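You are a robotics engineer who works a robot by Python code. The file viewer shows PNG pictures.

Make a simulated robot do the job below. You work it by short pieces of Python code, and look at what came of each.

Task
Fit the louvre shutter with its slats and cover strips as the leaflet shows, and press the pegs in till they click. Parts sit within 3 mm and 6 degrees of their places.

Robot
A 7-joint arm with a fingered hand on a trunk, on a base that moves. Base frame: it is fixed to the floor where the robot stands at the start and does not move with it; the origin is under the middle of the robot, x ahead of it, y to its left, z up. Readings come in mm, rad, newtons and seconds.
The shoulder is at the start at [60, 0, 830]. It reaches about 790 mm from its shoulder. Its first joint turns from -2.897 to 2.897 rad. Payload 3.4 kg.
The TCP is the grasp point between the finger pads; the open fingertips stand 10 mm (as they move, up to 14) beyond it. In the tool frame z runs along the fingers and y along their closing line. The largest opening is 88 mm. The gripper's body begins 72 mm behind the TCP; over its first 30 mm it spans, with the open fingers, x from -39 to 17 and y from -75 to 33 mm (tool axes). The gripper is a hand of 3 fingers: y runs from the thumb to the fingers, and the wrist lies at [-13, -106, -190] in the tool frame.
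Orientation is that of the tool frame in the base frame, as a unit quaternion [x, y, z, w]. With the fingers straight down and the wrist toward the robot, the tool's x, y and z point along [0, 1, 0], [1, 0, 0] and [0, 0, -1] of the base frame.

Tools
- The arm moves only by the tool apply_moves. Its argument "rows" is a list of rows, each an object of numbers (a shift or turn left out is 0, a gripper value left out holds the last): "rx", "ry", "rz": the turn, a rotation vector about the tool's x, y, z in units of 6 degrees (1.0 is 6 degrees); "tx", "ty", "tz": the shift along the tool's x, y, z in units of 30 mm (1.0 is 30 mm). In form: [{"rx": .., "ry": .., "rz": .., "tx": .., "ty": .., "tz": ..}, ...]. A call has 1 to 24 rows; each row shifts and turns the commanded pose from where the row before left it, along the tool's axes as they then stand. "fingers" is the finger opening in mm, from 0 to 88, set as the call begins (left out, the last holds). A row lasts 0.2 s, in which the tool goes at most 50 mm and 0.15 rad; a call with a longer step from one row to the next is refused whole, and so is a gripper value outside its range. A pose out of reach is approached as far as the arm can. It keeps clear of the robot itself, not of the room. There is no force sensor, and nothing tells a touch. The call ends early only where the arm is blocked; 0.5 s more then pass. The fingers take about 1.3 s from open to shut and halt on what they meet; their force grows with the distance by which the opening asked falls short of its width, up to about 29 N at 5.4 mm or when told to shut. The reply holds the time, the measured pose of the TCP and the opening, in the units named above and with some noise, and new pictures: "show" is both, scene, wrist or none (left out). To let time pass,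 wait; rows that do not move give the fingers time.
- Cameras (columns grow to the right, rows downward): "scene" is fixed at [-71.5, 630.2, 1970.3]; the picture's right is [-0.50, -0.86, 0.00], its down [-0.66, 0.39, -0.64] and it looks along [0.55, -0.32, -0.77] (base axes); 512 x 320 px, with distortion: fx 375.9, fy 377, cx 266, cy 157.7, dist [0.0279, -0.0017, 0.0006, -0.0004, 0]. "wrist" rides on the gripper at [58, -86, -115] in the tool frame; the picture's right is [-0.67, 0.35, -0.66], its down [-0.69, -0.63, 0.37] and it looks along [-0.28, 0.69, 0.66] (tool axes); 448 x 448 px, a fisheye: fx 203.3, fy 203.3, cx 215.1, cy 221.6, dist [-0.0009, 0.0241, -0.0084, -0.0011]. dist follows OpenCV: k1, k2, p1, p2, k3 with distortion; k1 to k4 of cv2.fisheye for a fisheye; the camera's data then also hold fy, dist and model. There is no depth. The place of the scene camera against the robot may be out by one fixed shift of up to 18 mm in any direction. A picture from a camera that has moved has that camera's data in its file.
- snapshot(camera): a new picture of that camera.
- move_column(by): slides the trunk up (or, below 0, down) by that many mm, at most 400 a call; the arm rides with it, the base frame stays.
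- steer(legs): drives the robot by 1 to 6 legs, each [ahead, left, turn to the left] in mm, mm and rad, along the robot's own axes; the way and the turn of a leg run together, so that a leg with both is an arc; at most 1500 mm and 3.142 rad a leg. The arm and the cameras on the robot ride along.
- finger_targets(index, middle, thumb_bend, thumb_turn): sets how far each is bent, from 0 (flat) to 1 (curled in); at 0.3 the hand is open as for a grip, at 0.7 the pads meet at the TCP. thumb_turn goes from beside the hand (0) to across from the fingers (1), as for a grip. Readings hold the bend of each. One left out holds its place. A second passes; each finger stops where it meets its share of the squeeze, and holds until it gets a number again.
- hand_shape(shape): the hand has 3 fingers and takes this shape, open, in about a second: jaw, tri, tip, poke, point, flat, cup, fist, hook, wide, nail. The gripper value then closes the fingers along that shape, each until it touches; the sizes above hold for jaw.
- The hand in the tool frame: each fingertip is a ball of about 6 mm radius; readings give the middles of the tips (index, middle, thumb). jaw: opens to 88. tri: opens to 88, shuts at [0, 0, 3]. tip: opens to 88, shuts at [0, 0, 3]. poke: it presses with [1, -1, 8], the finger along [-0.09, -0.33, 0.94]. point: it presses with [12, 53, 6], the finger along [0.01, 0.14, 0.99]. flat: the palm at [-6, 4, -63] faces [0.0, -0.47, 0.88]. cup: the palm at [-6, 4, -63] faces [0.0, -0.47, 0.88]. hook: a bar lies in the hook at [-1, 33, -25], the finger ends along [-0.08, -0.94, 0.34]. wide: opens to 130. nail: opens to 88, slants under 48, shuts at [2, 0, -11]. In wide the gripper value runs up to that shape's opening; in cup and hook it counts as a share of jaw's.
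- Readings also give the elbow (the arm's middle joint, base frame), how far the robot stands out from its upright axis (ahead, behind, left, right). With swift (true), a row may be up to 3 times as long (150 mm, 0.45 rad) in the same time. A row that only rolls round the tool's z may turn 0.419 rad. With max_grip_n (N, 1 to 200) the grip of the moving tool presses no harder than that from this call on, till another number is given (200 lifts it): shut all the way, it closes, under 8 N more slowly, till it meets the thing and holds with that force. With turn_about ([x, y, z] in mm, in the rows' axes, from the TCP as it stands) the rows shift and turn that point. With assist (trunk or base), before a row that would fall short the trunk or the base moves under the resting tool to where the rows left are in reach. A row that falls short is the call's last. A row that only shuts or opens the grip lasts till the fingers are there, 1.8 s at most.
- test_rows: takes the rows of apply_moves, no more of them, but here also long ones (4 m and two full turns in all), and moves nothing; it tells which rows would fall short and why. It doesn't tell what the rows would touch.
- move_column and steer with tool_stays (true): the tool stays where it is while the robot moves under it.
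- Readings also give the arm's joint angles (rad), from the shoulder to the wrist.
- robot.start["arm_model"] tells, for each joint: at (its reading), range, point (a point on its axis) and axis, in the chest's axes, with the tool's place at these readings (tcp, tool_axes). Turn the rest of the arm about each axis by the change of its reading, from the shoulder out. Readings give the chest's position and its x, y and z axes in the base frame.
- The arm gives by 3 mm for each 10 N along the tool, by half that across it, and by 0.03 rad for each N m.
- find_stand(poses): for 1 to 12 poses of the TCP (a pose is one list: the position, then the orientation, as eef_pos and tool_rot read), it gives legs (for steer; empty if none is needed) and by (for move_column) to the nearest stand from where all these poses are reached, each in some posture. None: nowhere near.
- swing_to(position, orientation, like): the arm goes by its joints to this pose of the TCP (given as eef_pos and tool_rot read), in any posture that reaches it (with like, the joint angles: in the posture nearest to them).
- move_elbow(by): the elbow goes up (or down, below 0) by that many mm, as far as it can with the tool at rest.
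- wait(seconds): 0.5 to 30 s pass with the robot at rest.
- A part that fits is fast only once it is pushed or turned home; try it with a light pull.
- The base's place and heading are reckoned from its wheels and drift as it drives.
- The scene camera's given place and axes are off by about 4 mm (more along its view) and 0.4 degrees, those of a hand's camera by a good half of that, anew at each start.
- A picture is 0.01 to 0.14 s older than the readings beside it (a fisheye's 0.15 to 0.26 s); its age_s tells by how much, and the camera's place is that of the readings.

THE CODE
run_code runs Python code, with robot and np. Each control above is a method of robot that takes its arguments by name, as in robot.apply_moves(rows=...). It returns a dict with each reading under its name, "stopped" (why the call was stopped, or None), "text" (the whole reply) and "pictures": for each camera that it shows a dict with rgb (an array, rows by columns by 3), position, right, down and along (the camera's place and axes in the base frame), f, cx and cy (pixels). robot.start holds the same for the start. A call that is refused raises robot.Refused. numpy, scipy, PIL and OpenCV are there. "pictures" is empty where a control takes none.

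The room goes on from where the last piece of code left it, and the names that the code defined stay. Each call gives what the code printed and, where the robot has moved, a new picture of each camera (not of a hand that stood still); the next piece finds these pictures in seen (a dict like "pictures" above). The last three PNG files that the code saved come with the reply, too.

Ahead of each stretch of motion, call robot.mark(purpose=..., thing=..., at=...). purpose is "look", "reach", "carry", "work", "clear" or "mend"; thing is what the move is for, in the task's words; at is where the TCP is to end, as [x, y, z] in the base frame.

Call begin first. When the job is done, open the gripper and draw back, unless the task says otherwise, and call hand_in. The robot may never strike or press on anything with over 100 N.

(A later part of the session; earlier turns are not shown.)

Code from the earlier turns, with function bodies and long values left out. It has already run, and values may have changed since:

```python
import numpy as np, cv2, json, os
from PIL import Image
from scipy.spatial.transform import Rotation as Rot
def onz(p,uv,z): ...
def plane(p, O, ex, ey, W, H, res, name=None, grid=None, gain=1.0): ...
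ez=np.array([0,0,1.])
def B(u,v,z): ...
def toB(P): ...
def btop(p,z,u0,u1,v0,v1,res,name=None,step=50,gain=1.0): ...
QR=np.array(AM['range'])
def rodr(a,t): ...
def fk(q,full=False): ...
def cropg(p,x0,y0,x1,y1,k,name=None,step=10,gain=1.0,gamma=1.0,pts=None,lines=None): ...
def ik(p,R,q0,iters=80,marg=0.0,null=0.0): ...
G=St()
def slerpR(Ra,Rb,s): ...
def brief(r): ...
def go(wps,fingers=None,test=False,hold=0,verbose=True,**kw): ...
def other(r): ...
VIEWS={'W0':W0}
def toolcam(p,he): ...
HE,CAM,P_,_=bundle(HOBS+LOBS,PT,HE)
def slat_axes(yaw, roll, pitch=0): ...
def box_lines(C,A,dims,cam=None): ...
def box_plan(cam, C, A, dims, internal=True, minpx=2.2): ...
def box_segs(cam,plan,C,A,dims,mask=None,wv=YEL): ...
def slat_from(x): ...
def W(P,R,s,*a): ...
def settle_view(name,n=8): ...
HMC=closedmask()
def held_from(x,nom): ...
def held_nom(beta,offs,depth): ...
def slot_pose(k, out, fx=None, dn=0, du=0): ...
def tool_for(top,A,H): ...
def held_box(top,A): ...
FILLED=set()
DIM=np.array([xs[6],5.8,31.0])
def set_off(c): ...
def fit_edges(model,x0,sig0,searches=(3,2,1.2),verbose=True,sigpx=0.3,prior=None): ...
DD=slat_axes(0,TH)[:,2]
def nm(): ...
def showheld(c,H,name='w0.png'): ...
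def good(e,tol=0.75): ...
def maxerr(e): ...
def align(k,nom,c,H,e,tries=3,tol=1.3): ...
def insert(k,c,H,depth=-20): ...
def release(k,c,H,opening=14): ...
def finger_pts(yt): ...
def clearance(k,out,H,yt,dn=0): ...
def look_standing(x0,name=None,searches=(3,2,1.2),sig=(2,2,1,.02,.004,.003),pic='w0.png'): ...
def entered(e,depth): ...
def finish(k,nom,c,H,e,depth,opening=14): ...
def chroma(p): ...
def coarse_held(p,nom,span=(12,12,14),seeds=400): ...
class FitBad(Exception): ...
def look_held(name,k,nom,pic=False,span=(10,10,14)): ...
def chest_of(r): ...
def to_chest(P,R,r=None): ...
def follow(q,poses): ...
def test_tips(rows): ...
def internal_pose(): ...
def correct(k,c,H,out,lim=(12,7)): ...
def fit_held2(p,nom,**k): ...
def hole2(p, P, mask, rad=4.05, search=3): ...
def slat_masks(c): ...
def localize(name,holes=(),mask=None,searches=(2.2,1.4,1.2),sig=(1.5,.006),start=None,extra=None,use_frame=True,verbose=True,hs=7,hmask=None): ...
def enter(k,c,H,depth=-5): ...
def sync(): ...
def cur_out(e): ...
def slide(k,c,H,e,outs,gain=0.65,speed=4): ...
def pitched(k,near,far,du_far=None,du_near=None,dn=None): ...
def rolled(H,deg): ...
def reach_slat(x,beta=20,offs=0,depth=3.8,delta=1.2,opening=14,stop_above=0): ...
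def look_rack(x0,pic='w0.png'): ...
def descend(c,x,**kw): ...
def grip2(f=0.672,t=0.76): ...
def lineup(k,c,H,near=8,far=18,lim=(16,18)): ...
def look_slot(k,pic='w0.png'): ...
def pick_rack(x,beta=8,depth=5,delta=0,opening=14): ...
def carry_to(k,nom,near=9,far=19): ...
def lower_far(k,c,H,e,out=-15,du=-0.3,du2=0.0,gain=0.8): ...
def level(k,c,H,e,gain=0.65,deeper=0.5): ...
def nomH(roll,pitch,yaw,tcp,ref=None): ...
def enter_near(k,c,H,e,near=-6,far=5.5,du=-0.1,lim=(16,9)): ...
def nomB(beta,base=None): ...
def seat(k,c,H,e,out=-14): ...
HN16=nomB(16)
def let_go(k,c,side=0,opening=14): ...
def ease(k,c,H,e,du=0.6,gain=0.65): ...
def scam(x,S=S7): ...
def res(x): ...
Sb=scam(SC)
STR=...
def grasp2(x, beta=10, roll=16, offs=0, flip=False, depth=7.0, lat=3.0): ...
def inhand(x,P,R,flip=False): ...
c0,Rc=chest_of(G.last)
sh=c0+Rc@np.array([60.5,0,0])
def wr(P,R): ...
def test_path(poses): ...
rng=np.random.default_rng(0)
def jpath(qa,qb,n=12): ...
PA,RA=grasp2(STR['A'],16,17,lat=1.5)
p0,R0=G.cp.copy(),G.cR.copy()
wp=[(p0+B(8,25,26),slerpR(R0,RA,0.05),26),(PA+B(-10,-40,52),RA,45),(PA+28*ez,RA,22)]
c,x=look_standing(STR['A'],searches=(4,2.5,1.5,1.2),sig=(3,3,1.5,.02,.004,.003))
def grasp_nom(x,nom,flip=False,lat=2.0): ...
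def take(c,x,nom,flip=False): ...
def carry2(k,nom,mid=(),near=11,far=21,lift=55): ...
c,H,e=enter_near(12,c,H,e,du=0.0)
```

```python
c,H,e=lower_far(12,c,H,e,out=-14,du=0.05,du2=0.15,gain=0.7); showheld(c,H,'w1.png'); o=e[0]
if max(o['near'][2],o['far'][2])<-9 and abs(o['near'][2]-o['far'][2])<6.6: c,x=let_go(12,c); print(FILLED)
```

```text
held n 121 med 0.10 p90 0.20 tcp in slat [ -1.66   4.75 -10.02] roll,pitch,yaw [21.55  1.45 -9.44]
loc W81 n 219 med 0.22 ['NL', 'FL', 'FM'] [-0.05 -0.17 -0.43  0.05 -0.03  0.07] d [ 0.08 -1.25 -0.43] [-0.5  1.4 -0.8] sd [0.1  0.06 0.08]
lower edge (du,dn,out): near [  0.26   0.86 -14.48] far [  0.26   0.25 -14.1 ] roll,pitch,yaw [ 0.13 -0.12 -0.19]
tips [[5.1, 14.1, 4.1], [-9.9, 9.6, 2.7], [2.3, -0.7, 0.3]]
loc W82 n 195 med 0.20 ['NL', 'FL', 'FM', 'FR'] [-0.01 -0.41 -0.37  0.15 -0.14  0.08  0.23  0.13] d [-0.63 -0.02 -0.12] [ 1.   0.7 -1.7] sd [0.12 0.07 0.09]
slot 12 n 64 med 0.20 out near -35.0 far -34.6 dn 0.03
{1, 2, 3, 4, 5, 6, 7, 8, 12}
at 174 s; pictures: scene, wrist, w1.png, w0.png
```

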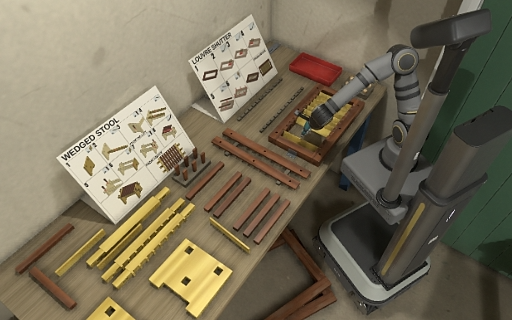

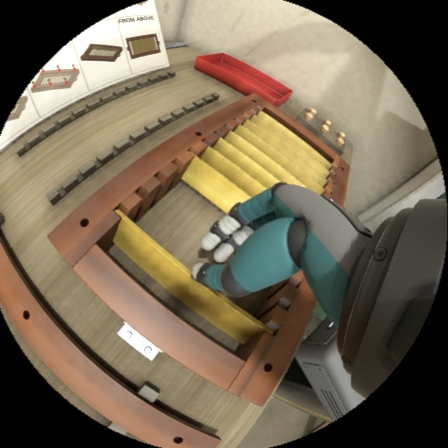

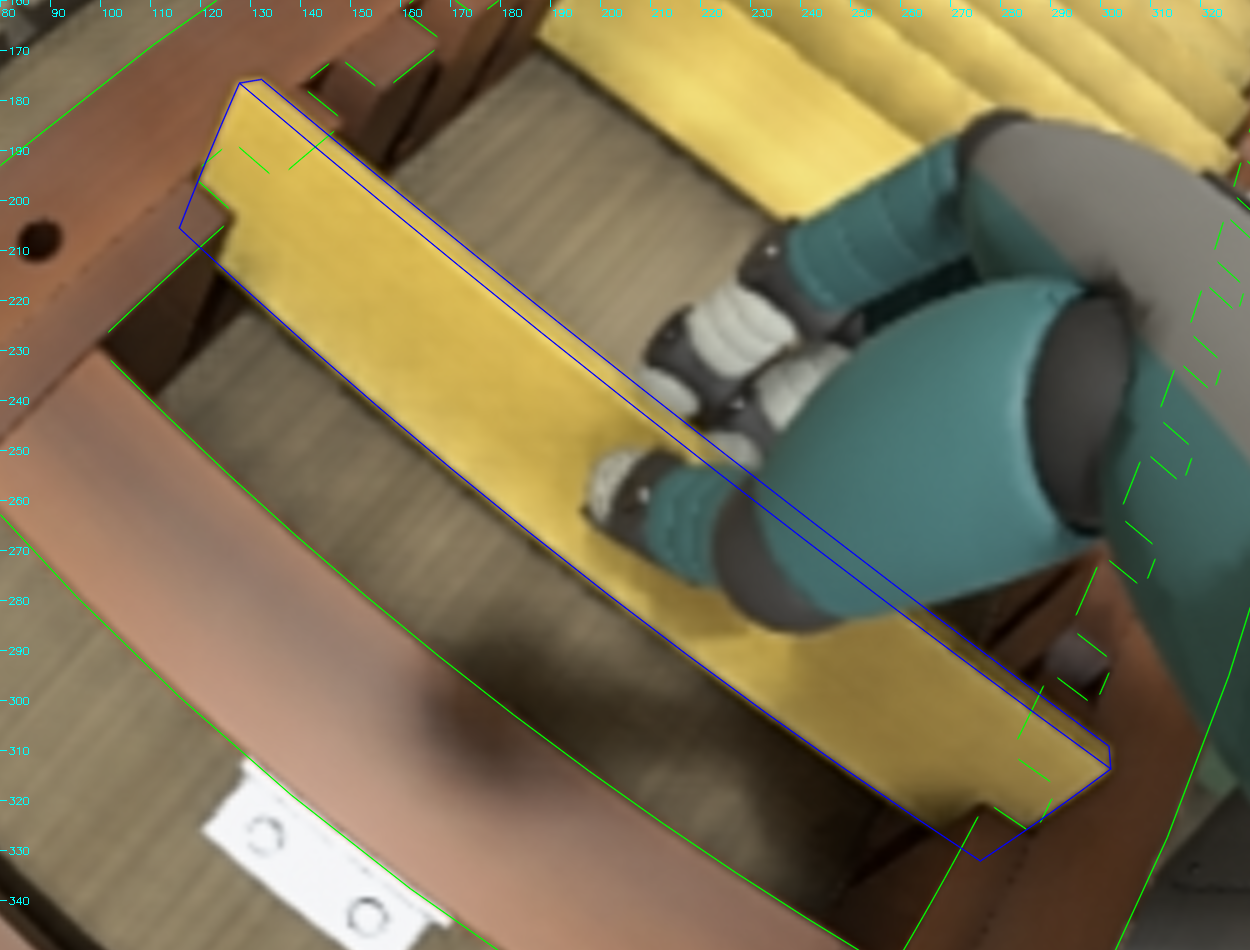

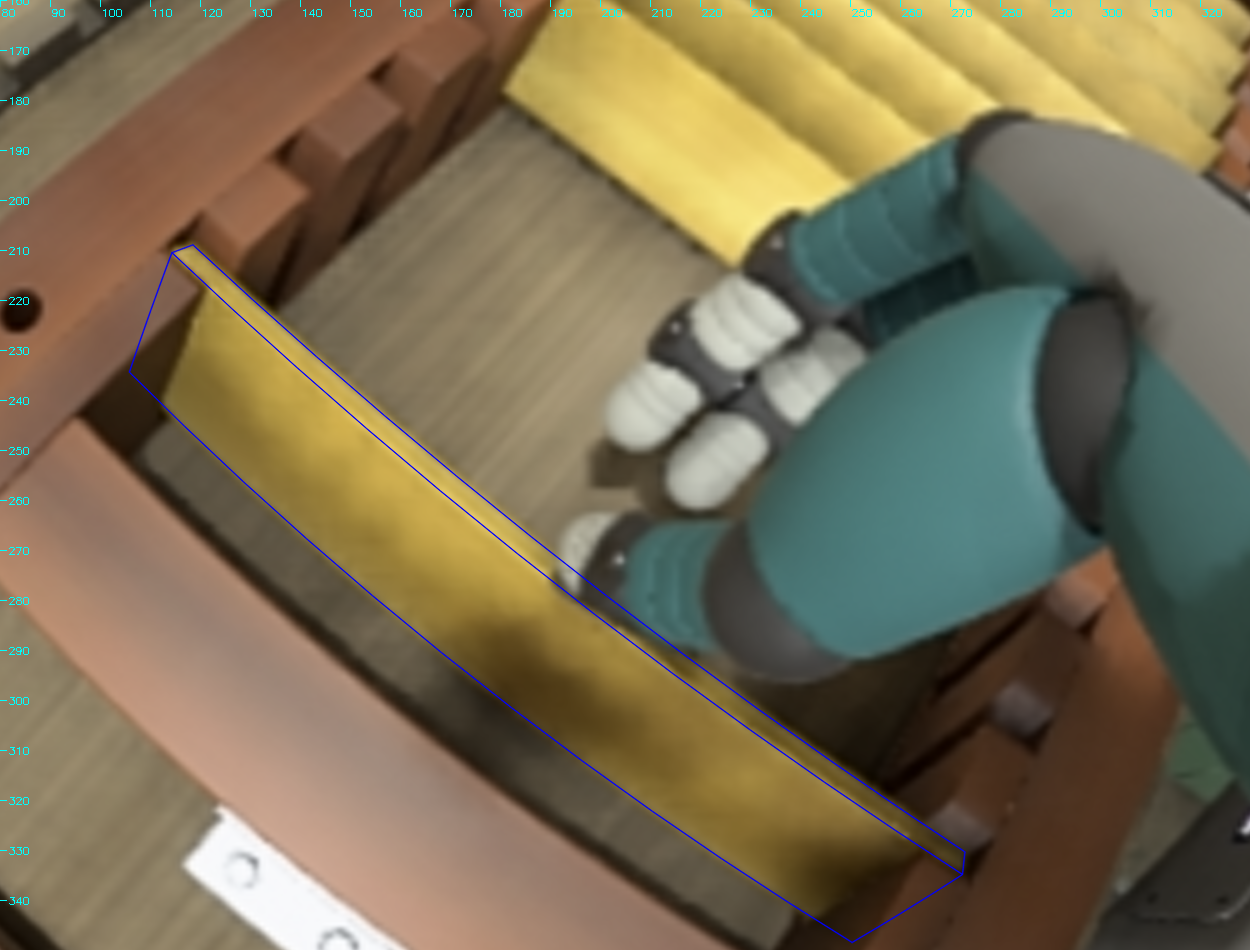

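```python
HNB=nomB(-12,nomH(21.5,1.2,-5.0,[-1.0,4.6,-7.5])); refB=held_nom(-12,0,5)
print(np.degrees(refB[1].T@Rot.from_matrix(HNB[1]@refB[1].T).as_rotvec()), HNB[1].T@-HNB[0])
for b in (-8,-12,-16,-20):
    h=nomB(b,nomH(21.5,1.2,-5.0,[-1.0,4.6,-7.5])); P,R=grasp_nom(STR['B'],h,True); print(b,np.linalg.norm(wr(P,R)-sh),np.linalg.norm(wr(P+30*ez,R)-sh),np.linalg.norm(wr(P+50*ez,R)-sh))
PB,RB=grasp_nom(STR['B'],HNB,True)
q0=np.array(G.last['joint angles']); p0,R0=G.cp.copy(),G.cR.copy(); print(q0)
def turnR(R0,R1,s,ang):
    # from R0 to R1, turning about the vertical by `ang` (rad) and blending the rest
    return rodr(ez,s*ang)@slerpR(R0,rodr(ez,-ang)@R1,s)
yawB=np.arctan2(*(toB(RB[:,1])[[1,0]]))-np.arctan2(*(toB(R0[:,1])[[1,0]])); yawB%=2*np.pi; print(np.degrees(yawB))
def pathB(s): 
    P=p0+(PB-p0)*s; P[2]=885; return P,turnR(R0,RB,s,yawB)
ss=np.linspace(0.04,1,25); f=follow(q0,[pathB(s) for s in ss])
for s,(q_,e_) in zip(ss,f): print(round(s,2),q_.round(2),round(e_,1))
```

```text
[ 18.49329063   1.2        -12.05189619] [-0.54824668  4.6        -7.33954636]
-8 585.6962480582775 585.9192542092485 586.9204012716212
-12 580.5366881910309 580.799214266854 581.8341527140286
-16 575.5107813474606 575.7764022659848 576.8208873175672
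-20 570.6468618770195 570.8781734601413 571.9072660043629
[ 0.197  0.456  1.326  2.171  2.012 -1.15  -0.241]
177.67318733063973
0.04 [ 0.23  0.42  1.43  2.12  2.07 -1.19 -0.41] 0.0
0.08 [ 0.16  0.46  1.41  2.09  2.03 -1.21 -0.48] 0.0
0.12 [ 0.08  0.49  1.38  2.07  1.99 -1.22 -0.56] 0.0
0.16 [ 0.01  0.53  1.36  2.03  1.95 -1.23 -0.64] 0.0
0.2 [-0.06  0.56  1.34  2.    1.91 -1.24 -0.73] 0.0
0.24 [-0.13  0.6   1.32  1.96  1.86 -1.24 -0.81] 0.0
0.28 [-0.2   0.63  1.3   1.93  1.82 -1.24 -0.9 ] 0.0
0.32 [-0.26  0.66  1.29  1.89  1.77 -1.24 -0.99] 0.0
0.36 [-0.32  0.7   1.27  1.85  1.73 -1.22 -1.08] 0.0
0.4 [-0.37  0.73  1.26  1.82  1.69 -1.21 -1.18] 0.0
0.44 [-0.42  0.76  1.24  1.78  1.64 -1.18 -1.27] 0.0
0.48 [-0.47  0.79  1.23  1.74  1.6  -1.15 -1.37] 0.0
0.52 [-0.51  0.82  1.22  1.7   1.56 -1.11 -1.47] 0.0
0.56 [-0.55  0.85  1.21  1.65  1.52 -1.07 -1.58] 0.0
0.6 [-0.59  0.89  1.21  1.61  1.49 -1.02 -1.68] 0.0
0.64 [-0.62  0.92  1.2   1.56  1.46 -0.97 -1.8 ] 0.0
0.68 [-0.66  0.96  1.2   1.51  1.44 -0.91 -1.92] 0.0
0.72 [-0.69  1.01  1.2   1.45  1.44 -0.84 -2.05] 0.0
0.76 [-0.72  1.05  1.21  1.38  1.44 -0.78 -2.2 ] 0.0
0.8 [-0.75  1.11  1.22  1.3   1.47 -0.72 -2.38] 0.0
0.84 [-0.79  1.17  1.25  1.2   1.52 -0.66 -2.59] 0.0
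0.88 [-0.84  1.25  1.3   1.08  1.61 -0.63 -2.85] 0.0
0.92 [-0.85  1.26  1.3   1.    1.68 -0.55 -3.  ] 38.4
0.96 [-0.8   1.42  1.51  1.02  1.4  -0.59 -3.  ] 61.9
1.0 [-0.8   1.14  1.06  0.99  1.81 -0.27 -3.  ] 155.3
at 174 s; pictures: none, as the robot has not moved
```

```python
baseB=nomH(21.5,1.2,-5.0,[-1.0,4.6,-7.5])
def shiftH(H,offs): return H[0]-offs*H[1][:,0],H[1]
HNB=shiftH(nomB(-22,baseB),10); HGB=rolled(HNB,6); refB=held_nom(-22,0,5)
PB,RB=grasp_nom(STR['B'],HGB,True); print(toB(PB),[np.linalg.norm(wr(PB+h*ez,RB)-sh) for h in (0,30,50)], HGB[1].T@-HGB[0])
print('low points',[toB(PB+RB@np.array(t)).round(0) for t in ([5,13,3],[-9,13,3],[0,-13,3],[58,-86,-115],[17,-75,-72],[-39,-75,-72],[-39,33,-72],[17,33,-72])])
yawB=(np.arctan2(*(toB(RB[:,1])[[1,0]]))-np.arctan2(*(toB(R0[:,1])[[1,0]])))%(2*np.pi); print(np.degrees(yawB))
ss=np.linspace(0.04,1,25); f=follow(q0,[pathB(s) for s in ss])
sols=[]
for i in range(120):
    q=rng.uniform(QR[:,0],QR[:,1]); q,e_=ik(*to_chest(PB+45*ez,RB),q,iters=70,marg=0.2)
    if e_<0.1: sols.append(q)
for i in (0,6,10,13,16,18,20):
    qs=f[i][0]; out=[]
    for q in sols:
        T,E,rot=jpath(qs,q); out.append((np.linalg.norm(np.diff(T,axis=0),axis=1).sum()-np.linalg.norm(T[-1]-T[0]),rot,T[:,2].min(),T[:,2].max(),q,E[-1]))
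    print('s',ss[i].round(2),qs.round(2),round(f[i][1],1))
    for o in sorted(out,key=lambda o:o[0]+40*o[1])[:3]: print('   ',round(o[0]),round(o[1],2),round(o[2]),round(o[3]),o[4].round(2),o[5].round(0))
```

```text
[639.90119591 162.39650716 825.06567826] [np.float64(551.8213681523563), np.float64(551.0530198005754), np.float64(551.4476428630344)] [ 9.69161038  4.87168954 -7.44447343]
low points [array([634., 175., 825.]), array([647., 176., 831.]), array([643., 152., 818.]), array([561.,  36., 868.]), array([612.,  64., 851.]), array([664.,  65., 873.]), array([645., 164., 913.]), array([594., 163., 891.])]
181.25844385201435
s 0.04 [ 0.23  0.43  1.42  2.12  2.07 -1.2  -0.42] 0.0
    31 3.57 870 923 [-1.09  1.24  0.87  0.83  2.66 -0.25  2.3 ] [ 490. -300. 1044.]
    31 3.57 870 924 [-1.08  1.24  0.88  0.83  2.65 -0.25  2.31] [ 490. -300. 1044.]
    33 3.58 870 926 [-1.08  1.25  0.91  0.83  2.59 -0.26  2.35] [ 491. -301. 1042.]
s 0.28 [-0.25  0.65  1.28  1.89  1.83 -1.31 -0.94] 0.0
    70 2.37 870 885 [-1.38  1.09  0.11  0.83  1.05  0.33 -1.73] [ 445. -272. 1070.]
    70 2.37 870 885 [-1.38  1.09  0.1   0.83  1.06  0.33 -1.73] [ 445. -271. 1070.]
    70 2.37 870 885 [-1.39  1.09  0.08  0.83  1.08  0.34 -1.74] [ 444. -271. 1070.]
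s 0.44 [-0.5   0.77  1.21  1.73  1.64 -1.28 -1.32] 0.0
    56 1.86 864 885 [-1.38  1.09  0.11  0.83  1.05  0.33 -1.73] [ 445. -272. 1070.]
    56 1.86 863 885 [-1.38  1.09  0.1   0.83  1.06  0.33 -1.73] [ 445. -271. 1070.]
    55 1.88 870 885 [-1.32  1.1   0.24  0.83  0.85  0.3  -1.64] [ 454. -277. 1068.]
s 0.56 [-0.64  0.85  1.18  1.63  1.5  -1.17 -1.6 ] 0.0
    44 1.5 870 885 [-1.32  1.1   0.24  0.83  0.85  0.3  -1.64] [ 454. -277. 1068.]
    46 1.47 860 885 [-1.38  1.09  0.11  0.83  1.05  0.33 -1.73] [ 445. -272. 1070.]
    46 1.47 859 885 [-1.38  1.09  0.1   0.83  1.06  0.33 -1.73] [ 445. -271. 1070.]
s 0.68 [-0.74  0.93  1.15  1.52  1.36 -0.99 -1.88] 0.0
    33 1.11 870 885 [-1.32  1.1   0.24  0.83  0.85  0.3  -1.64] [ 454. -277. 1068.]
    35 1.14 870 885 [-1.28  1.11  0.33  0.83  0.7   0.27 -1.57] [ 459. -281. 1066.]
    37 1.09 857 885 [-1.38  1.09  0.11  0.83  1.05  0.33 -1.73] [ 445. -272. 1070.]
s 0.76 [-0.78  1.    1.14  1.44  1.29 -0.83 -2.08] 0.0
    27 0.86 869 885 [-1.32  1.1   0.24  0.83  0.85  0.3  -1.64] [ 454. -277. 1068.]
    27 0.88 870 885 [-1.28  1.11  0.33  0.83  0.7   0.27 -1.57] [ 459. -281. 1066.]
    34 0.83 853 885 [-1.38  1.09  0.11  0.83  1.05  0.33 -1.73] [ 445. -272. 1070.]
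s 0.84 [-0.83  1.08  1.14  1.33  1.28 -0.65 -2.33] 0.0
    22 0.6 866 885 [-1.32  1.1   0.24  0.83  0.85  0.3  -1.64] [ 454. -277. 1068.]
    21 0.63 870 885 [-1.28  1.11  0.33  0.83  0.7   0.27 -1.57] [ 459. -281. 1066.]
    27 0.67 870 888 [-1.24  1.13  0.44  0.83  0.51  0.25 -1.46] [ 465. -285. 1064.]
at 174 s; pictures: none, as the robot has not moved
```

```python
ps=[pathB(s) for s in np.linspace(0.04,0.92,20)]+[(PB+30*ez,RB),(PB,RB)]
test_path(ps);
P11,R11=tool_for(*slot_pose(11,-14),HNB)
print([toB(P11+R11@np.array(t)).round(0) for t in ([58,-86,-115],[17,-75,-72],[17,33,-72],[-13,-106,-190])])
qh,_=ik(*to_chest(PB+45*ez,RB),[-1.3,1.1,0.3,0.83,0.75,0.28,-1.6])
yb=(np.arctan2(*(toB(RB[:,1])[[1,0]]))-np.arctan2(*(toB(R11[:,1])[[1,0]])))%(2*np.pi)
back=[(np.r_[(PB+(P11-PB)*s)[:2],890],turnR(RB,R11,s,-yb)) for s in np.linspace(0.05,1,14)]+[(P11,R11)]
for q_,e_ in follow(qh,back): print(q_.round(2),round(e_,1))
```

```text
22 would fall short: row 21, 22 (row 21: joint 7 at its end (1 is at the shoulder); short by 30.0 mm and 0.14 rad; another posture of the arm reaches the last pose; with assist the robot looks for a place from which the rows are in reach)
fingertips at the last pose, as now bent (base frame): [[506.0, 422.0, 826.0], [519.0, 429.0, 831.0], [524.0, 404.0, 818.0]]
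[array([ 743., -297.,  965.]), array([ 695., -311.,  931.]), array([ 723., -411.,  899.]), array([ 696., -319., 1057.])]
[-1.38  0.91  0.13  1.07  0.78  0.16 -1.42] 0.0
[-1.68  0.8  -0.32  1.27  0.86  0.11 -1.11] 0.0
[-2.06  0.86 -0.85  1.39  0.88  0.22 -0.72] 0.0
[-2.25  1.   -1.17  1.45  0.85  0.39 -0.37] 0.0
[-2.32  1.11 -1.35  1.48  0.81  0.58 -0.12] 0.0
[-2.33  1.18 -1.45  1.48  0.77  0.76  0.08] 0.0
[-2.31  1.22 -1.5   1.49  0.74  0.92  0.23] 0.0
[-2.26  1.24 -1.54  1.49  0.72  1.06  0.35] 0.0
[-2.2   1.24 -1.56  1.5   0.71  1.19  0.46] 0.0
[-2.13  1.23 -1.58  1.52  0.71  1.29  0.55] 0.0
[-2.06  1.22 -1.59  1.55  0.72  1.38  0.63] 0.0
[-1.97  1.21 -1.6   1.58  0.73  1.45  0.71] 0.0
[-1.87  1.19 -1.61  1.62  0.75  1.51  0.79] 0.0
[-1.77  1.17 -1.62  1.65  0.77  1.55  0.86] 0.0
[-1.77  1.23 -1.55  1.71  0.84  1.47  0.87] 0.0
at 174 s; pictures: scene, wrist
```

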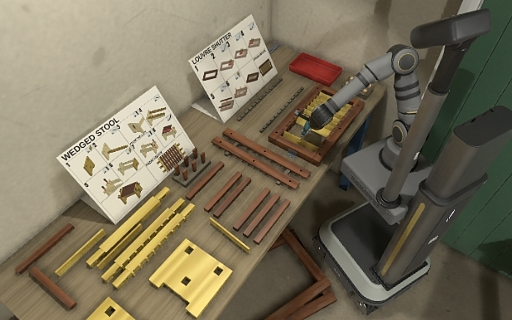

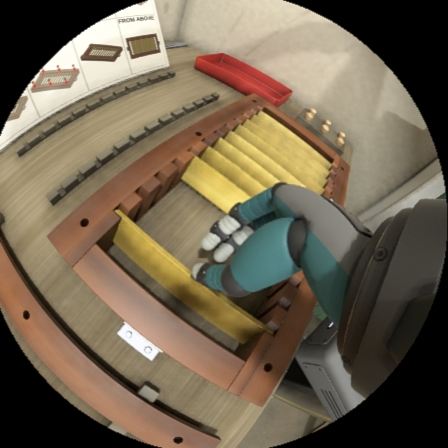

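```python
robot.mark(purpose='reach',thing='slat',at=PB.tolist())
sync(); G.off=np.zeros(3); G.offR=np.eye(3)
Pm,Rm_=pathB(0.52); Pm[2]=890; Pa,Ra=pathB(0.06); Pq,Rq=pathB(0.29); Pq[2]=890
r=go([(Pa,Ra,28,0.14),(Pq,Rq,45,0.145),(Pm,Rm_,45,0.145)]); assert not G.bad
qs=np.array(G.last['joint angles']); PhB=PB+38*ez; out=[]
for q in sols:
    q,e_=ik(*to_chest(PhB,RB),q)
    T,E,rot=jpath(qs,q); out.append((np.linalg.norm(np.diff(T,axis=0),axis=1).sum()-np.linalg.norm(T[-1]-T[0]),rot,T[:,2].min(),T[:,2].max(),q,E[-1]))
out=[o for o in out if o[4][5]>0 and abs(o[4][4])<1.3 and o[4][1]>0]
for o in sorted(out,key=lambda o:o[0]+40*o[1])[:12]: print('   ',round(o[0]),round(o[1],2),round(o[2]),round(o[3]),o[4].round(2),o[5].round(0))
```

```text
t=177.2 pos=[628.5 193.2 891.4] B=[652.3 -83.1 891.4] w=12.8 q=[-0.604, 0.81, 1.182, 1.644, 1.569, -1.213, -1.532] elbow=[617.3, -168.7, 1150.9] stop=None err [0.7 0.2 1.4] [-0.003  0.001  0.   ]
    47 1.6 863 892 [-1.37  1.1   0.13  0.84  1.06  0.32 -1.76] [ 447. -272. 1067.]
    48 1.6 863 892 [-1.37  1.1   0.12  0.84  1.07  0.32 -1.77] [ 447. -272. 1067.]
    48 1.6 863 892 [-1.38  1.1   0.1   0.84  1.09  0.33 -1.78] [ 446. -271. 1067.]
    49 1.59 860 892 [-1.39  1.1   0.08  0.84  1.12  0.33 -1.79] [ 444. -270. 1068.]
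    49 1.59 858 892 [-1.4   1.1   0.07  0.84  1.14  0.34 -1.79] [ 443. -270. 1068.]
    49 1.59 858 892 [-1.4   1.1   0.06  0.84  1.14  0.34 -1.79] [ 443. -270. 1068.]
    48 1.62 863 892 [-1.31  1.11  0.27  0.84  0.86  0.28 -1.67] [ 456. -278. 1065.]
    50 1.59 855 892 [-1.41  1.1   0.04  0.84  1.17  0.35 -1.8 ] [ 442. -269. 1068.]
    51 1.59 853 892 [-1.42  1.1   0.02  0.84  1.19  0.35 -1.81] [ 441. -268. 1068.]
    51 1.59 852 892 [-1.42  1.1   0.01  0.84  1.2   0.35 -1.81] [ 440. -267. 1068.]
    53 1.59 850 892 [-1.43  1.1  -0.01  0.84  1.22  0.36 -1.82] [ 439. -267. 1068.]
    53 1.64 863 896 [-1.27  1.12  0.36  0.84  0.71  0.26 -1.59] [ 461. -281. 1064.]
at 177 s; pictures: scene, wrist
```

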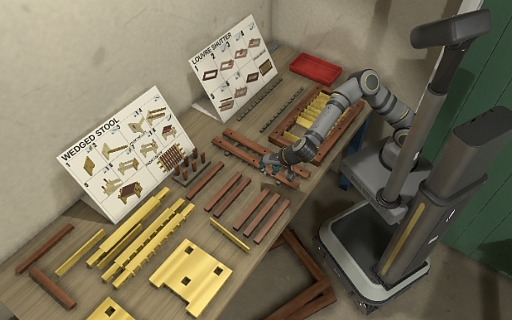

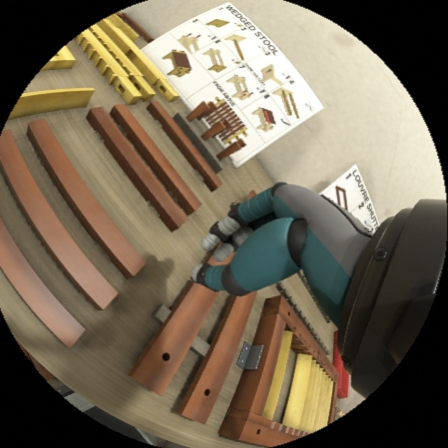

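```python
qh,e_=ik(*to_chest(PhB,RB),[-1.26,1.12,0.39,0.84,0.63,0.25,-1.55]); print(qh.round(2))
pts_t=np.array([[5,13,9],[-9,13,9],[0,-13,9],[78,-86,-115],[17,-75,-72],[-39,-75,-72]])
lo=[]
for s in np.linspace(0,1,11):
    p_,R_=fk(qs+s*(qh-qs)); Pw=c0+Rc@p_; Q=toB(Pw+pts_t@(Rc@R_).T); lo.append(Q[:,2].min()); print(toB(Pw).round(0),Q[:,2].round(0))
assert min(lo)>843
r=other(robot.swing_to(position=PhB.tolist(),orientation=Rot.from_matrix(RB).as_quat().tolist(),like=qh.tolist()))
G.cp,G.cR=internal_pose(); print(toB(G.cp-PhB))
```

```text
[-1.26  1.13  0.39  0.84  0.63  0.25 -1.55]
[653. -83. 892.] [884. 885. 882. 995. 956. 959.]
[675. -47. 893.] [886. 886. 882. 994. 952. 950.]
[693. -12. 895.] [890. 889. 883. 990. 947. 943.]
[706.  20. 898.] [895. 893. 885. 983. 942. 937.]
[713.  50. 901.] [898. 897. 887. 975. 936. 932.]
[713.  78. 902.] [900. 900. 888. 964. 930. 928.]
[707. 103. 901.] [900. 900. 886. 952. 923. 925.]
[696. 124. 896.] [895. 897. 882. 938. 915. 922.]
[680. 142. 889.] [887. 890. 874. 924. 906. 918.]
[661. 154. 877.] [874. 879. 864. 910. 898. 915.]
[640. 161. 863.] [859. 864. 851. 898. 889. 911.]
t: 180.1
eef_pos: [516.6, 411.2, 862.7]
tool_rot: [-0.248, 0.927, 0.239, 0.146]
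width: 12.5
shape: jaw
bend: [0.64, 0.63, 0.64, 1.0]
fingertips: [[4.7, 12.8, 2.7], [-9.8, 13.3, 3.4], [0.0, -14.1, 3.1]]
joint angles: [-1.281, 1.126, 0.342, 0.829, 0.703, 0.264, -1.581]
elbow: [536.9, -64.9, 1063.2]
trunk travel left (down, up): [-453.0, 137.0]
robot x, y, heading: [413.1, -306.5, -0.005]
stands out: [250.0, 254.0, 750.0, 268.0]
chest position: [411.4, -306.4, 980.6]
chest axes: [[1.0, -0.0062, 0.0007], [0.0062, 1.0, -0.0017], [-0.0007, 0.0017, 1.0]]
[ 0.05169524  0.42519325 -0.17817017]
at 180 s; pictures: scene, wrist
```

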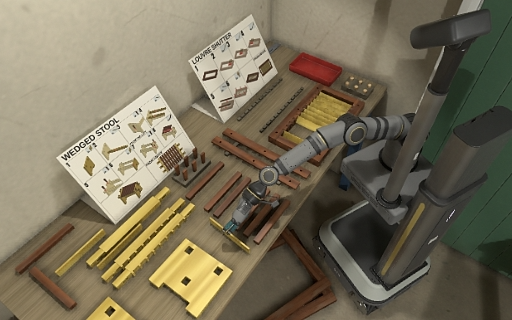

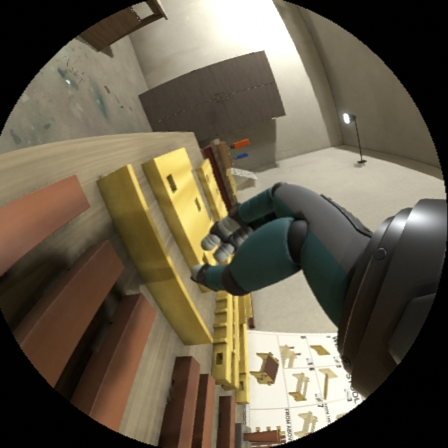

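```python
r=robot.wait(seconds=0.5); G.last=r
c,x=look_standing(STR['B'],searches=(5,3,1.5,1.2),sig=(4,3,1.5,.02,.004,.003),pic=None)
cropg(c,60,130,340,380,4.4,'w0.png',lines=box_lines(*slat_from(np.r_[x,DIM]),c))
PB,RB=grasp_nom(x,HGB,True)
Ph,Rh=tool_for(*pitched(11,11,21,du_near=2.5),HNB)
def backB(s,bend=0):
    P=PB+(Ph-PB)*s; P[2]=893; return P,turnR(RB,Rh,s,-yb)
ps=[(PB,RB),(PB+55*ez,RB)]+[backB(s) for s in np.linspace(0.06,0.96,18)]+[(Ph,Rh),(P11,R11)]
test_path(ps);
```

```text
n 90 med|r| 0.10 x [641.926 160.934 832.857  -0.089  -0.      0.   ] sd [0.156 0.236 0.133 0.003 0.004 0.002]
shift [-7.811 -2.554  0.347  0.004 -0.     0.   ]
22 every row is in reach
fingertips at the last pose, as now bent (base frame): [[779.0, -64.0, 838.0], [769.0, -75.0, 841.0], [760.0, -49.0, 847.0]]
at 181 s; pictures: scene, wrist, w0.png
```

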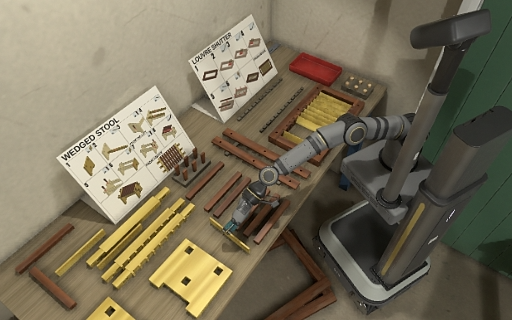

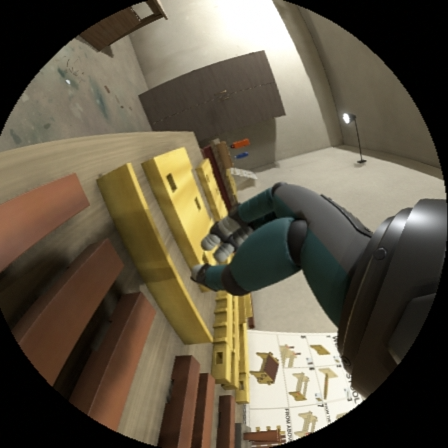

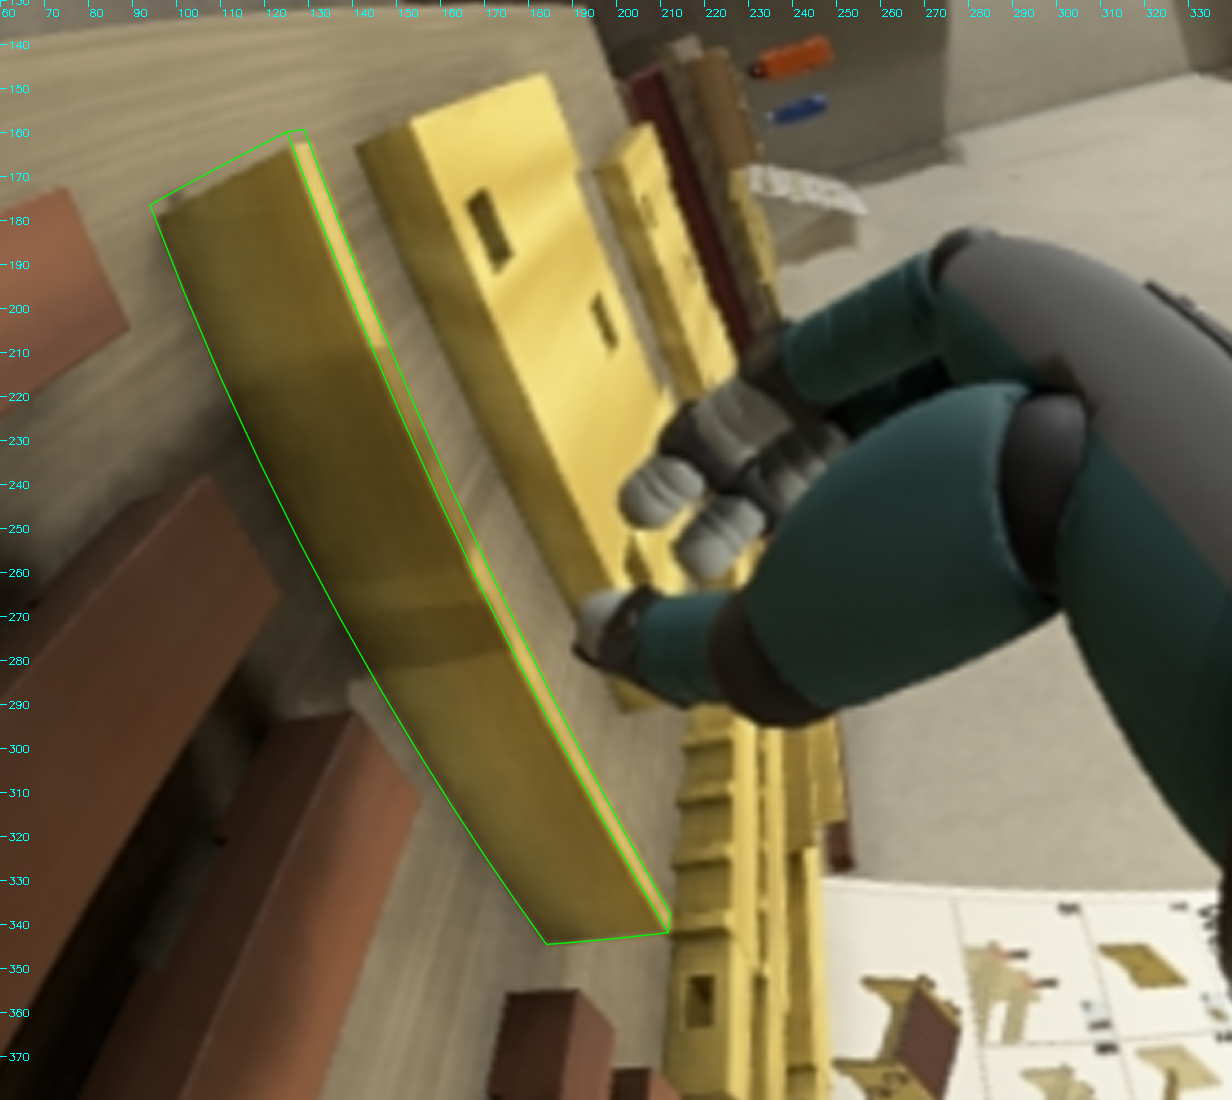

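```python
f=lambda x:slat_from(np.r_[x,DIM])
for st in ([644,163,832.5,-0.09,0,0],[646,164,832.5,-0.1,0,0],[644,162,833,-0.08,0,0]):
    pl=box_plan(c,*f(st),internal=True)
    x2,sd=fit_edges(lambda x:box_segs(c,pl,*f(x),wv=None),st,(4,4,1.5,.03,.004,.003),searches=(3,2,1.2,1.2)); print(np.percentile(abs(G.r),[90,97]))
f2=lambda x:slat_from(np.r_[x[:4],0,0,x[4:7]])
x3,sd=fit_edges(lambda x:box_segs(c,pl,*f2(x),wv=None),np.r_[x2[:4],DIM],(4,4,1.5,.03,5,0.5,1),searches=(2,1.2,1.2))
cropg(c,60,130,340,380,4.4,'w0.png',lines=box_lines(*f(x2),c));
```

```text
n 144 med|r| 0.11 x [644.363 161.765 832.159  -0.082  -0.001   0.004] sd [0.091 0.239 0.136 0.003 0.003 0.002]
[0.3031272  0.60533256]
n 143 med|r| 0.11 x [644.363 161.765 832.162  -0.083  -0.001   0.004] sd [0.091 0.24  0.136 0.003 0.003 0.002]
[0.299358   0.60508279]
n 144 med|r| 0.10 x [644.377 161.735 832.175  -0.082  -0.001   0.004] sd [0.091 0.239 0.135 0.003 0.003 0.002]
[0.30129862 0.59960001]
n 143 med|r| 0.10 x [643.734 161.844 832.189  -0.089 180.227   6.191  31.049] sd [1.068 1.6   0.916 0.001 2.322 0.135 0.406]
at 181 s; pictures: w0.png
```

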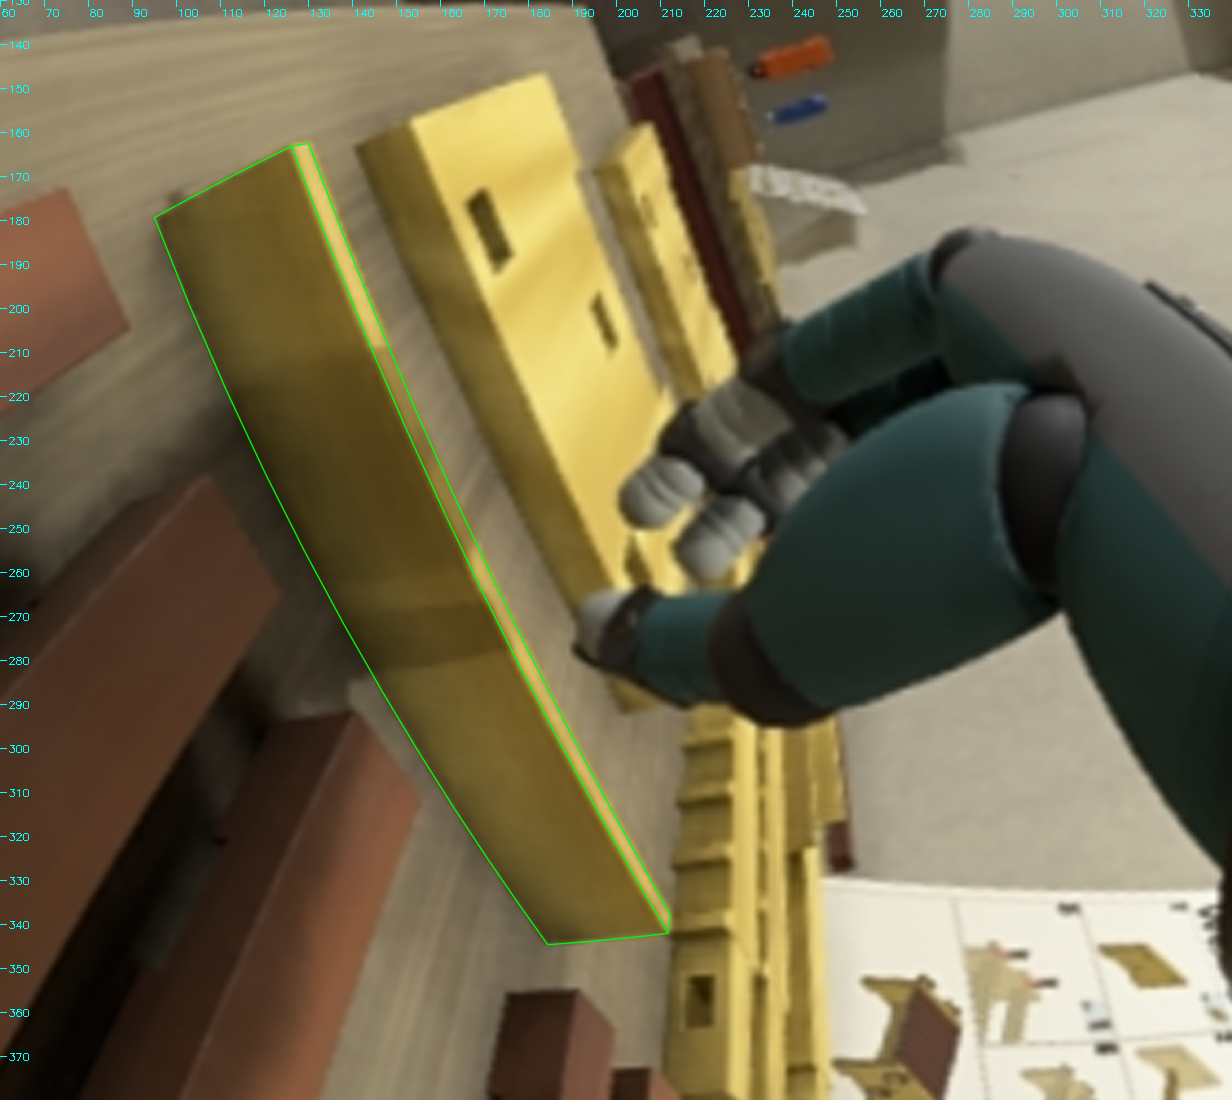

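```python
xB=x2[:4].copy(); STR['B']=xB
ct=toolcam(VIEWS['W%d'%G.n],HE)
im=plane(ct,[0,-80,-100],[0,1,0],[0,0,1],130,120,0.14)
for y in range(-80,50,10):
    i=int((y+80)/0.14); cv2.line(im,(i,0),(i,im.shape[0]),(0,160,160),1); cv2.putText(im,str(y),(i+2,12),0,0.4,(0,255,255),1)
for z in range(-100,20,10):
    j=int((z+100)/0.14); cv2.line(im,(0,j),(im.shape[1],j),(0,160,160),1); cv2.putText(im,str(z),(2,j+12),0,0.4,(0,255,255),1)
Image.fromarray(im).save('t0.png')
# brown slat ends, from the wrist picture: corner pixels of the 2nd and 3rd slat
def up(x,y): return np.array([60+x/4.4,130+y/4.4])
for nme,a in (('2 top near',up(210,476)),('2 top far',up(279,595)),('3 top near',up(354,710)),('3 top far',up(420,797)),('3 bottom near',up(270,718))):
    print(nme,[toB(onz(c,a,z)[0]).round(1).tolist() for z in ((801.5,) if 'bottom' in nme else (816,820,824))])
btop(Sb,820,520,760,80,220,0.25,'s1.png',step=20);
```

```text
2 top near [[590.9, 132.8, 816.0], [589.6, 128.4, 820.0], [588.2, 124.0, 824.0]]
2 top far [[611.8, 132.3, 816.0], [609.4, 128.0, 820.0], [607.1, 123.6, 824.0]]
3 top near [[635.1, 132.0, 816.0], [631.7, 127.7, 820.0], [628.3, 123.3, 824.0]]
3 top far [[657.0, 132.5, 816.0], [652.6, 128.2, 820.0], [648.2, 123.8, 824.0]]
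3 bottom near [[631.9, 129.1, 801.5]]
at 181 s; pictures: t0.png, s1.png
```

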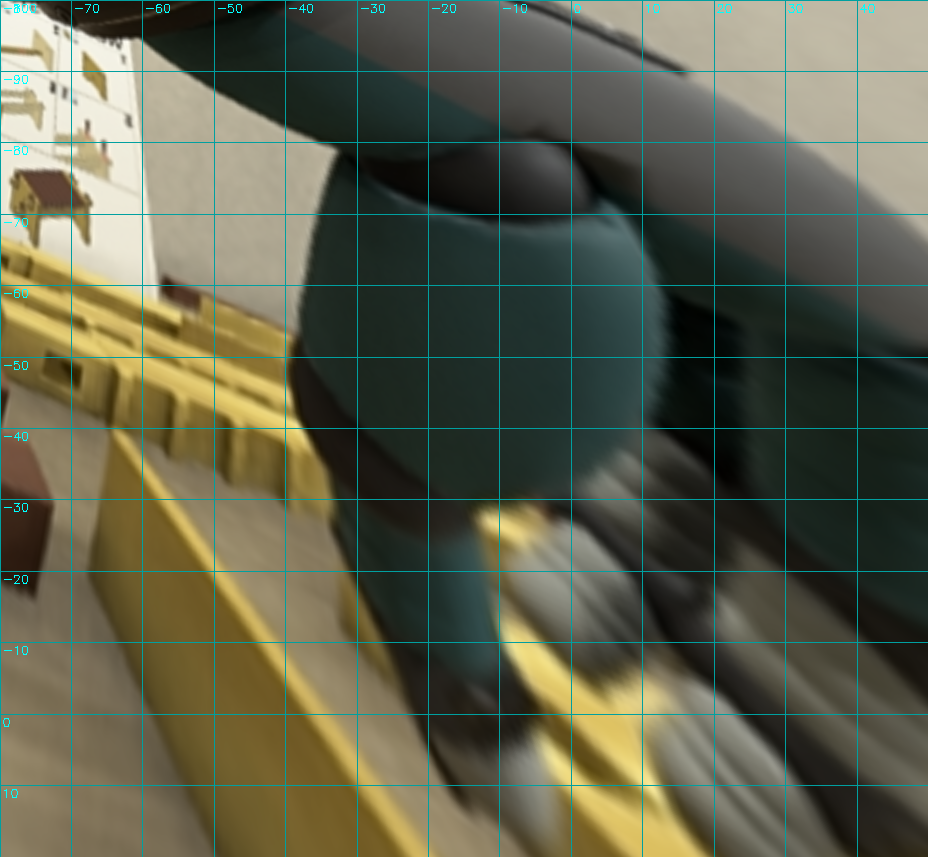

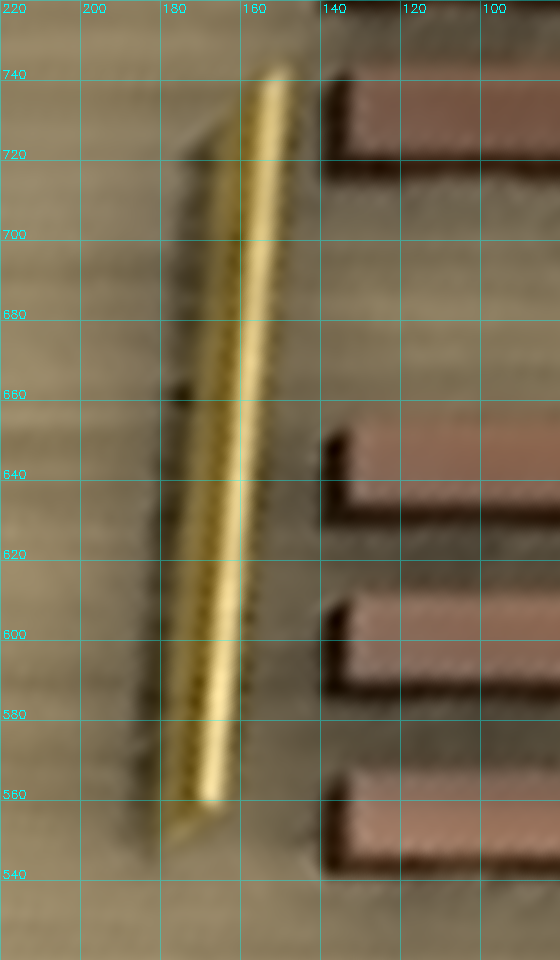

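```python
G.ref=refB
take(c,xB,HGB,flip=True)
n=nm(); cc=settle_view(n); Hh=fit_held2(VIEWS[n],HNB,span=(12,12,14),ref=refB,gate=False,name='w1.png')
print(np.degrees(refB[1].T@Rot.from_matrix(HNB[1]@refB[1].T).as_rotvec()), HNB[1].T@-HNB[0])
```

```text
move [ -5.6  -1.9 -37.5] 0.8
t=182.1 pos=[512.1 408.2 826. ] B=[634.8 160.8 826. ] w=12.5 q=[-1.211, 1.201, 0.496, 0.867, 0.702, 0.19, -1.737] elbow=[547.7, -67.0, 1047.5] stop=None err [ 0.5 -0.2  0.6] [-0.004 -0.002 -0.001]
grip 183.4 [0.64, 0.64, 0.72, 1.0] [[4.8, 11.0, 4.5], [-8.0, 11.4, 5.3], [-0.6, -3.2, 0.6]]
held n 87 med 0.37 p90 1.02 tcp in slat [11.04  7.28 -8.33] roll,pitch,yaw [24.85 -7.78 -1.45]
[ 16.11954618   1.2        -15.08012702] [ 9.69161038  4.6        -7.32044168]
at 183 s; pictures: scene, wrist, w1.png
```

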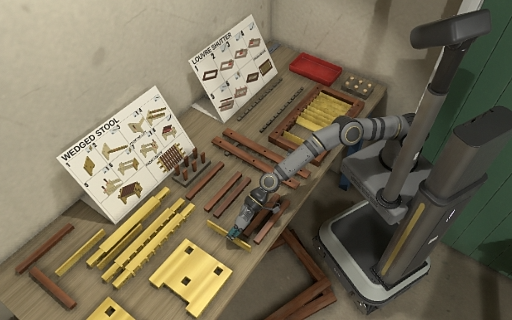

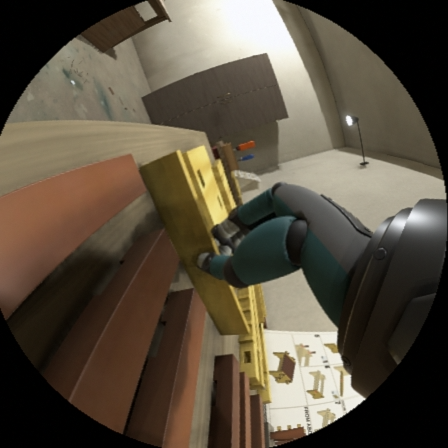

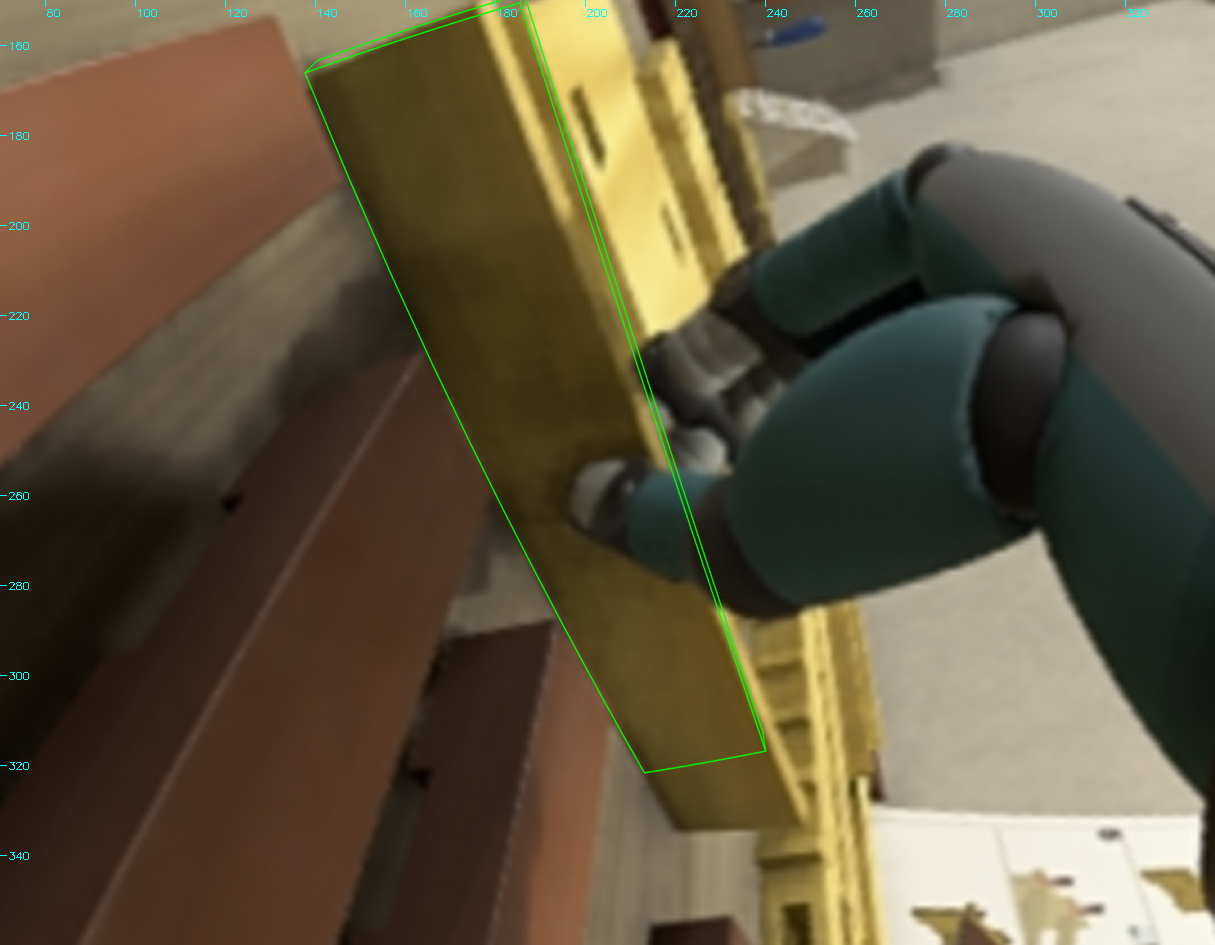

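```python
def fit_held3(p,starts,ref,name=None,searches=(5,3,2,1.2,1.2)):
    ct=toolcam(p,HE); best=None
    for n0 in starts:
        x=np.zeros(6)
        for ss in (searches[:2],searches[2:]):
            pl=box_plan(ct,*held_from(x,n0),internal=False)
            x,sd=fit_edges(lambda x:box_segs(ct,pl,*held_from(x,n0),mask=HMC,wv=None),x,(4,4,4,.1,.1,.1),searches=ss,verbose=False,prior=np.zeros(6))
        C,A,_=held_from(x,n0); top=C+A[:,2]*DIM[2]/2; sc=(abs(G.r)<0.3).sum()
        print('  n',len(G.r),'good',sc,'med %.2f p90 %.2f'%(np.median(abs(G.r)),np.percentile(abs(G.r),90)),(A.T@-top).round(2),np.degrees(ref[1].T@Rot.from_matrix(A@ref[1].T).as_rotvec()).round(2))
        if best is None or sc>best[0]: best=(sc,(top,A))
    if name: cropg(ct,70,130,340,360,4.5,name,step=20,lines=box_lines(*held_box(*best[1]),ct))
    return best[1]
Hh=fit_held3(VIEWS[n],[HGB,HNB,rolled(HNB,3)],refB,'w1.png')
```

```text
n 110 good 64 med 0.28 p90 0.69 [10.79 -1.99 -9.03] [ 3.9  -1.65 -8.86]
  n 112 good 68 med 0.23 p90 0.70 [10.8  -2.25 -9.2 ] [ 3.83 -1.75 -8.7 ]
  n 112 good 68 med 0.23 p90 0.69 [10.81 -2.18 -9.15] [ 3.82 -1.78 -8.67]
at 183 s; pictures: w1.png
```

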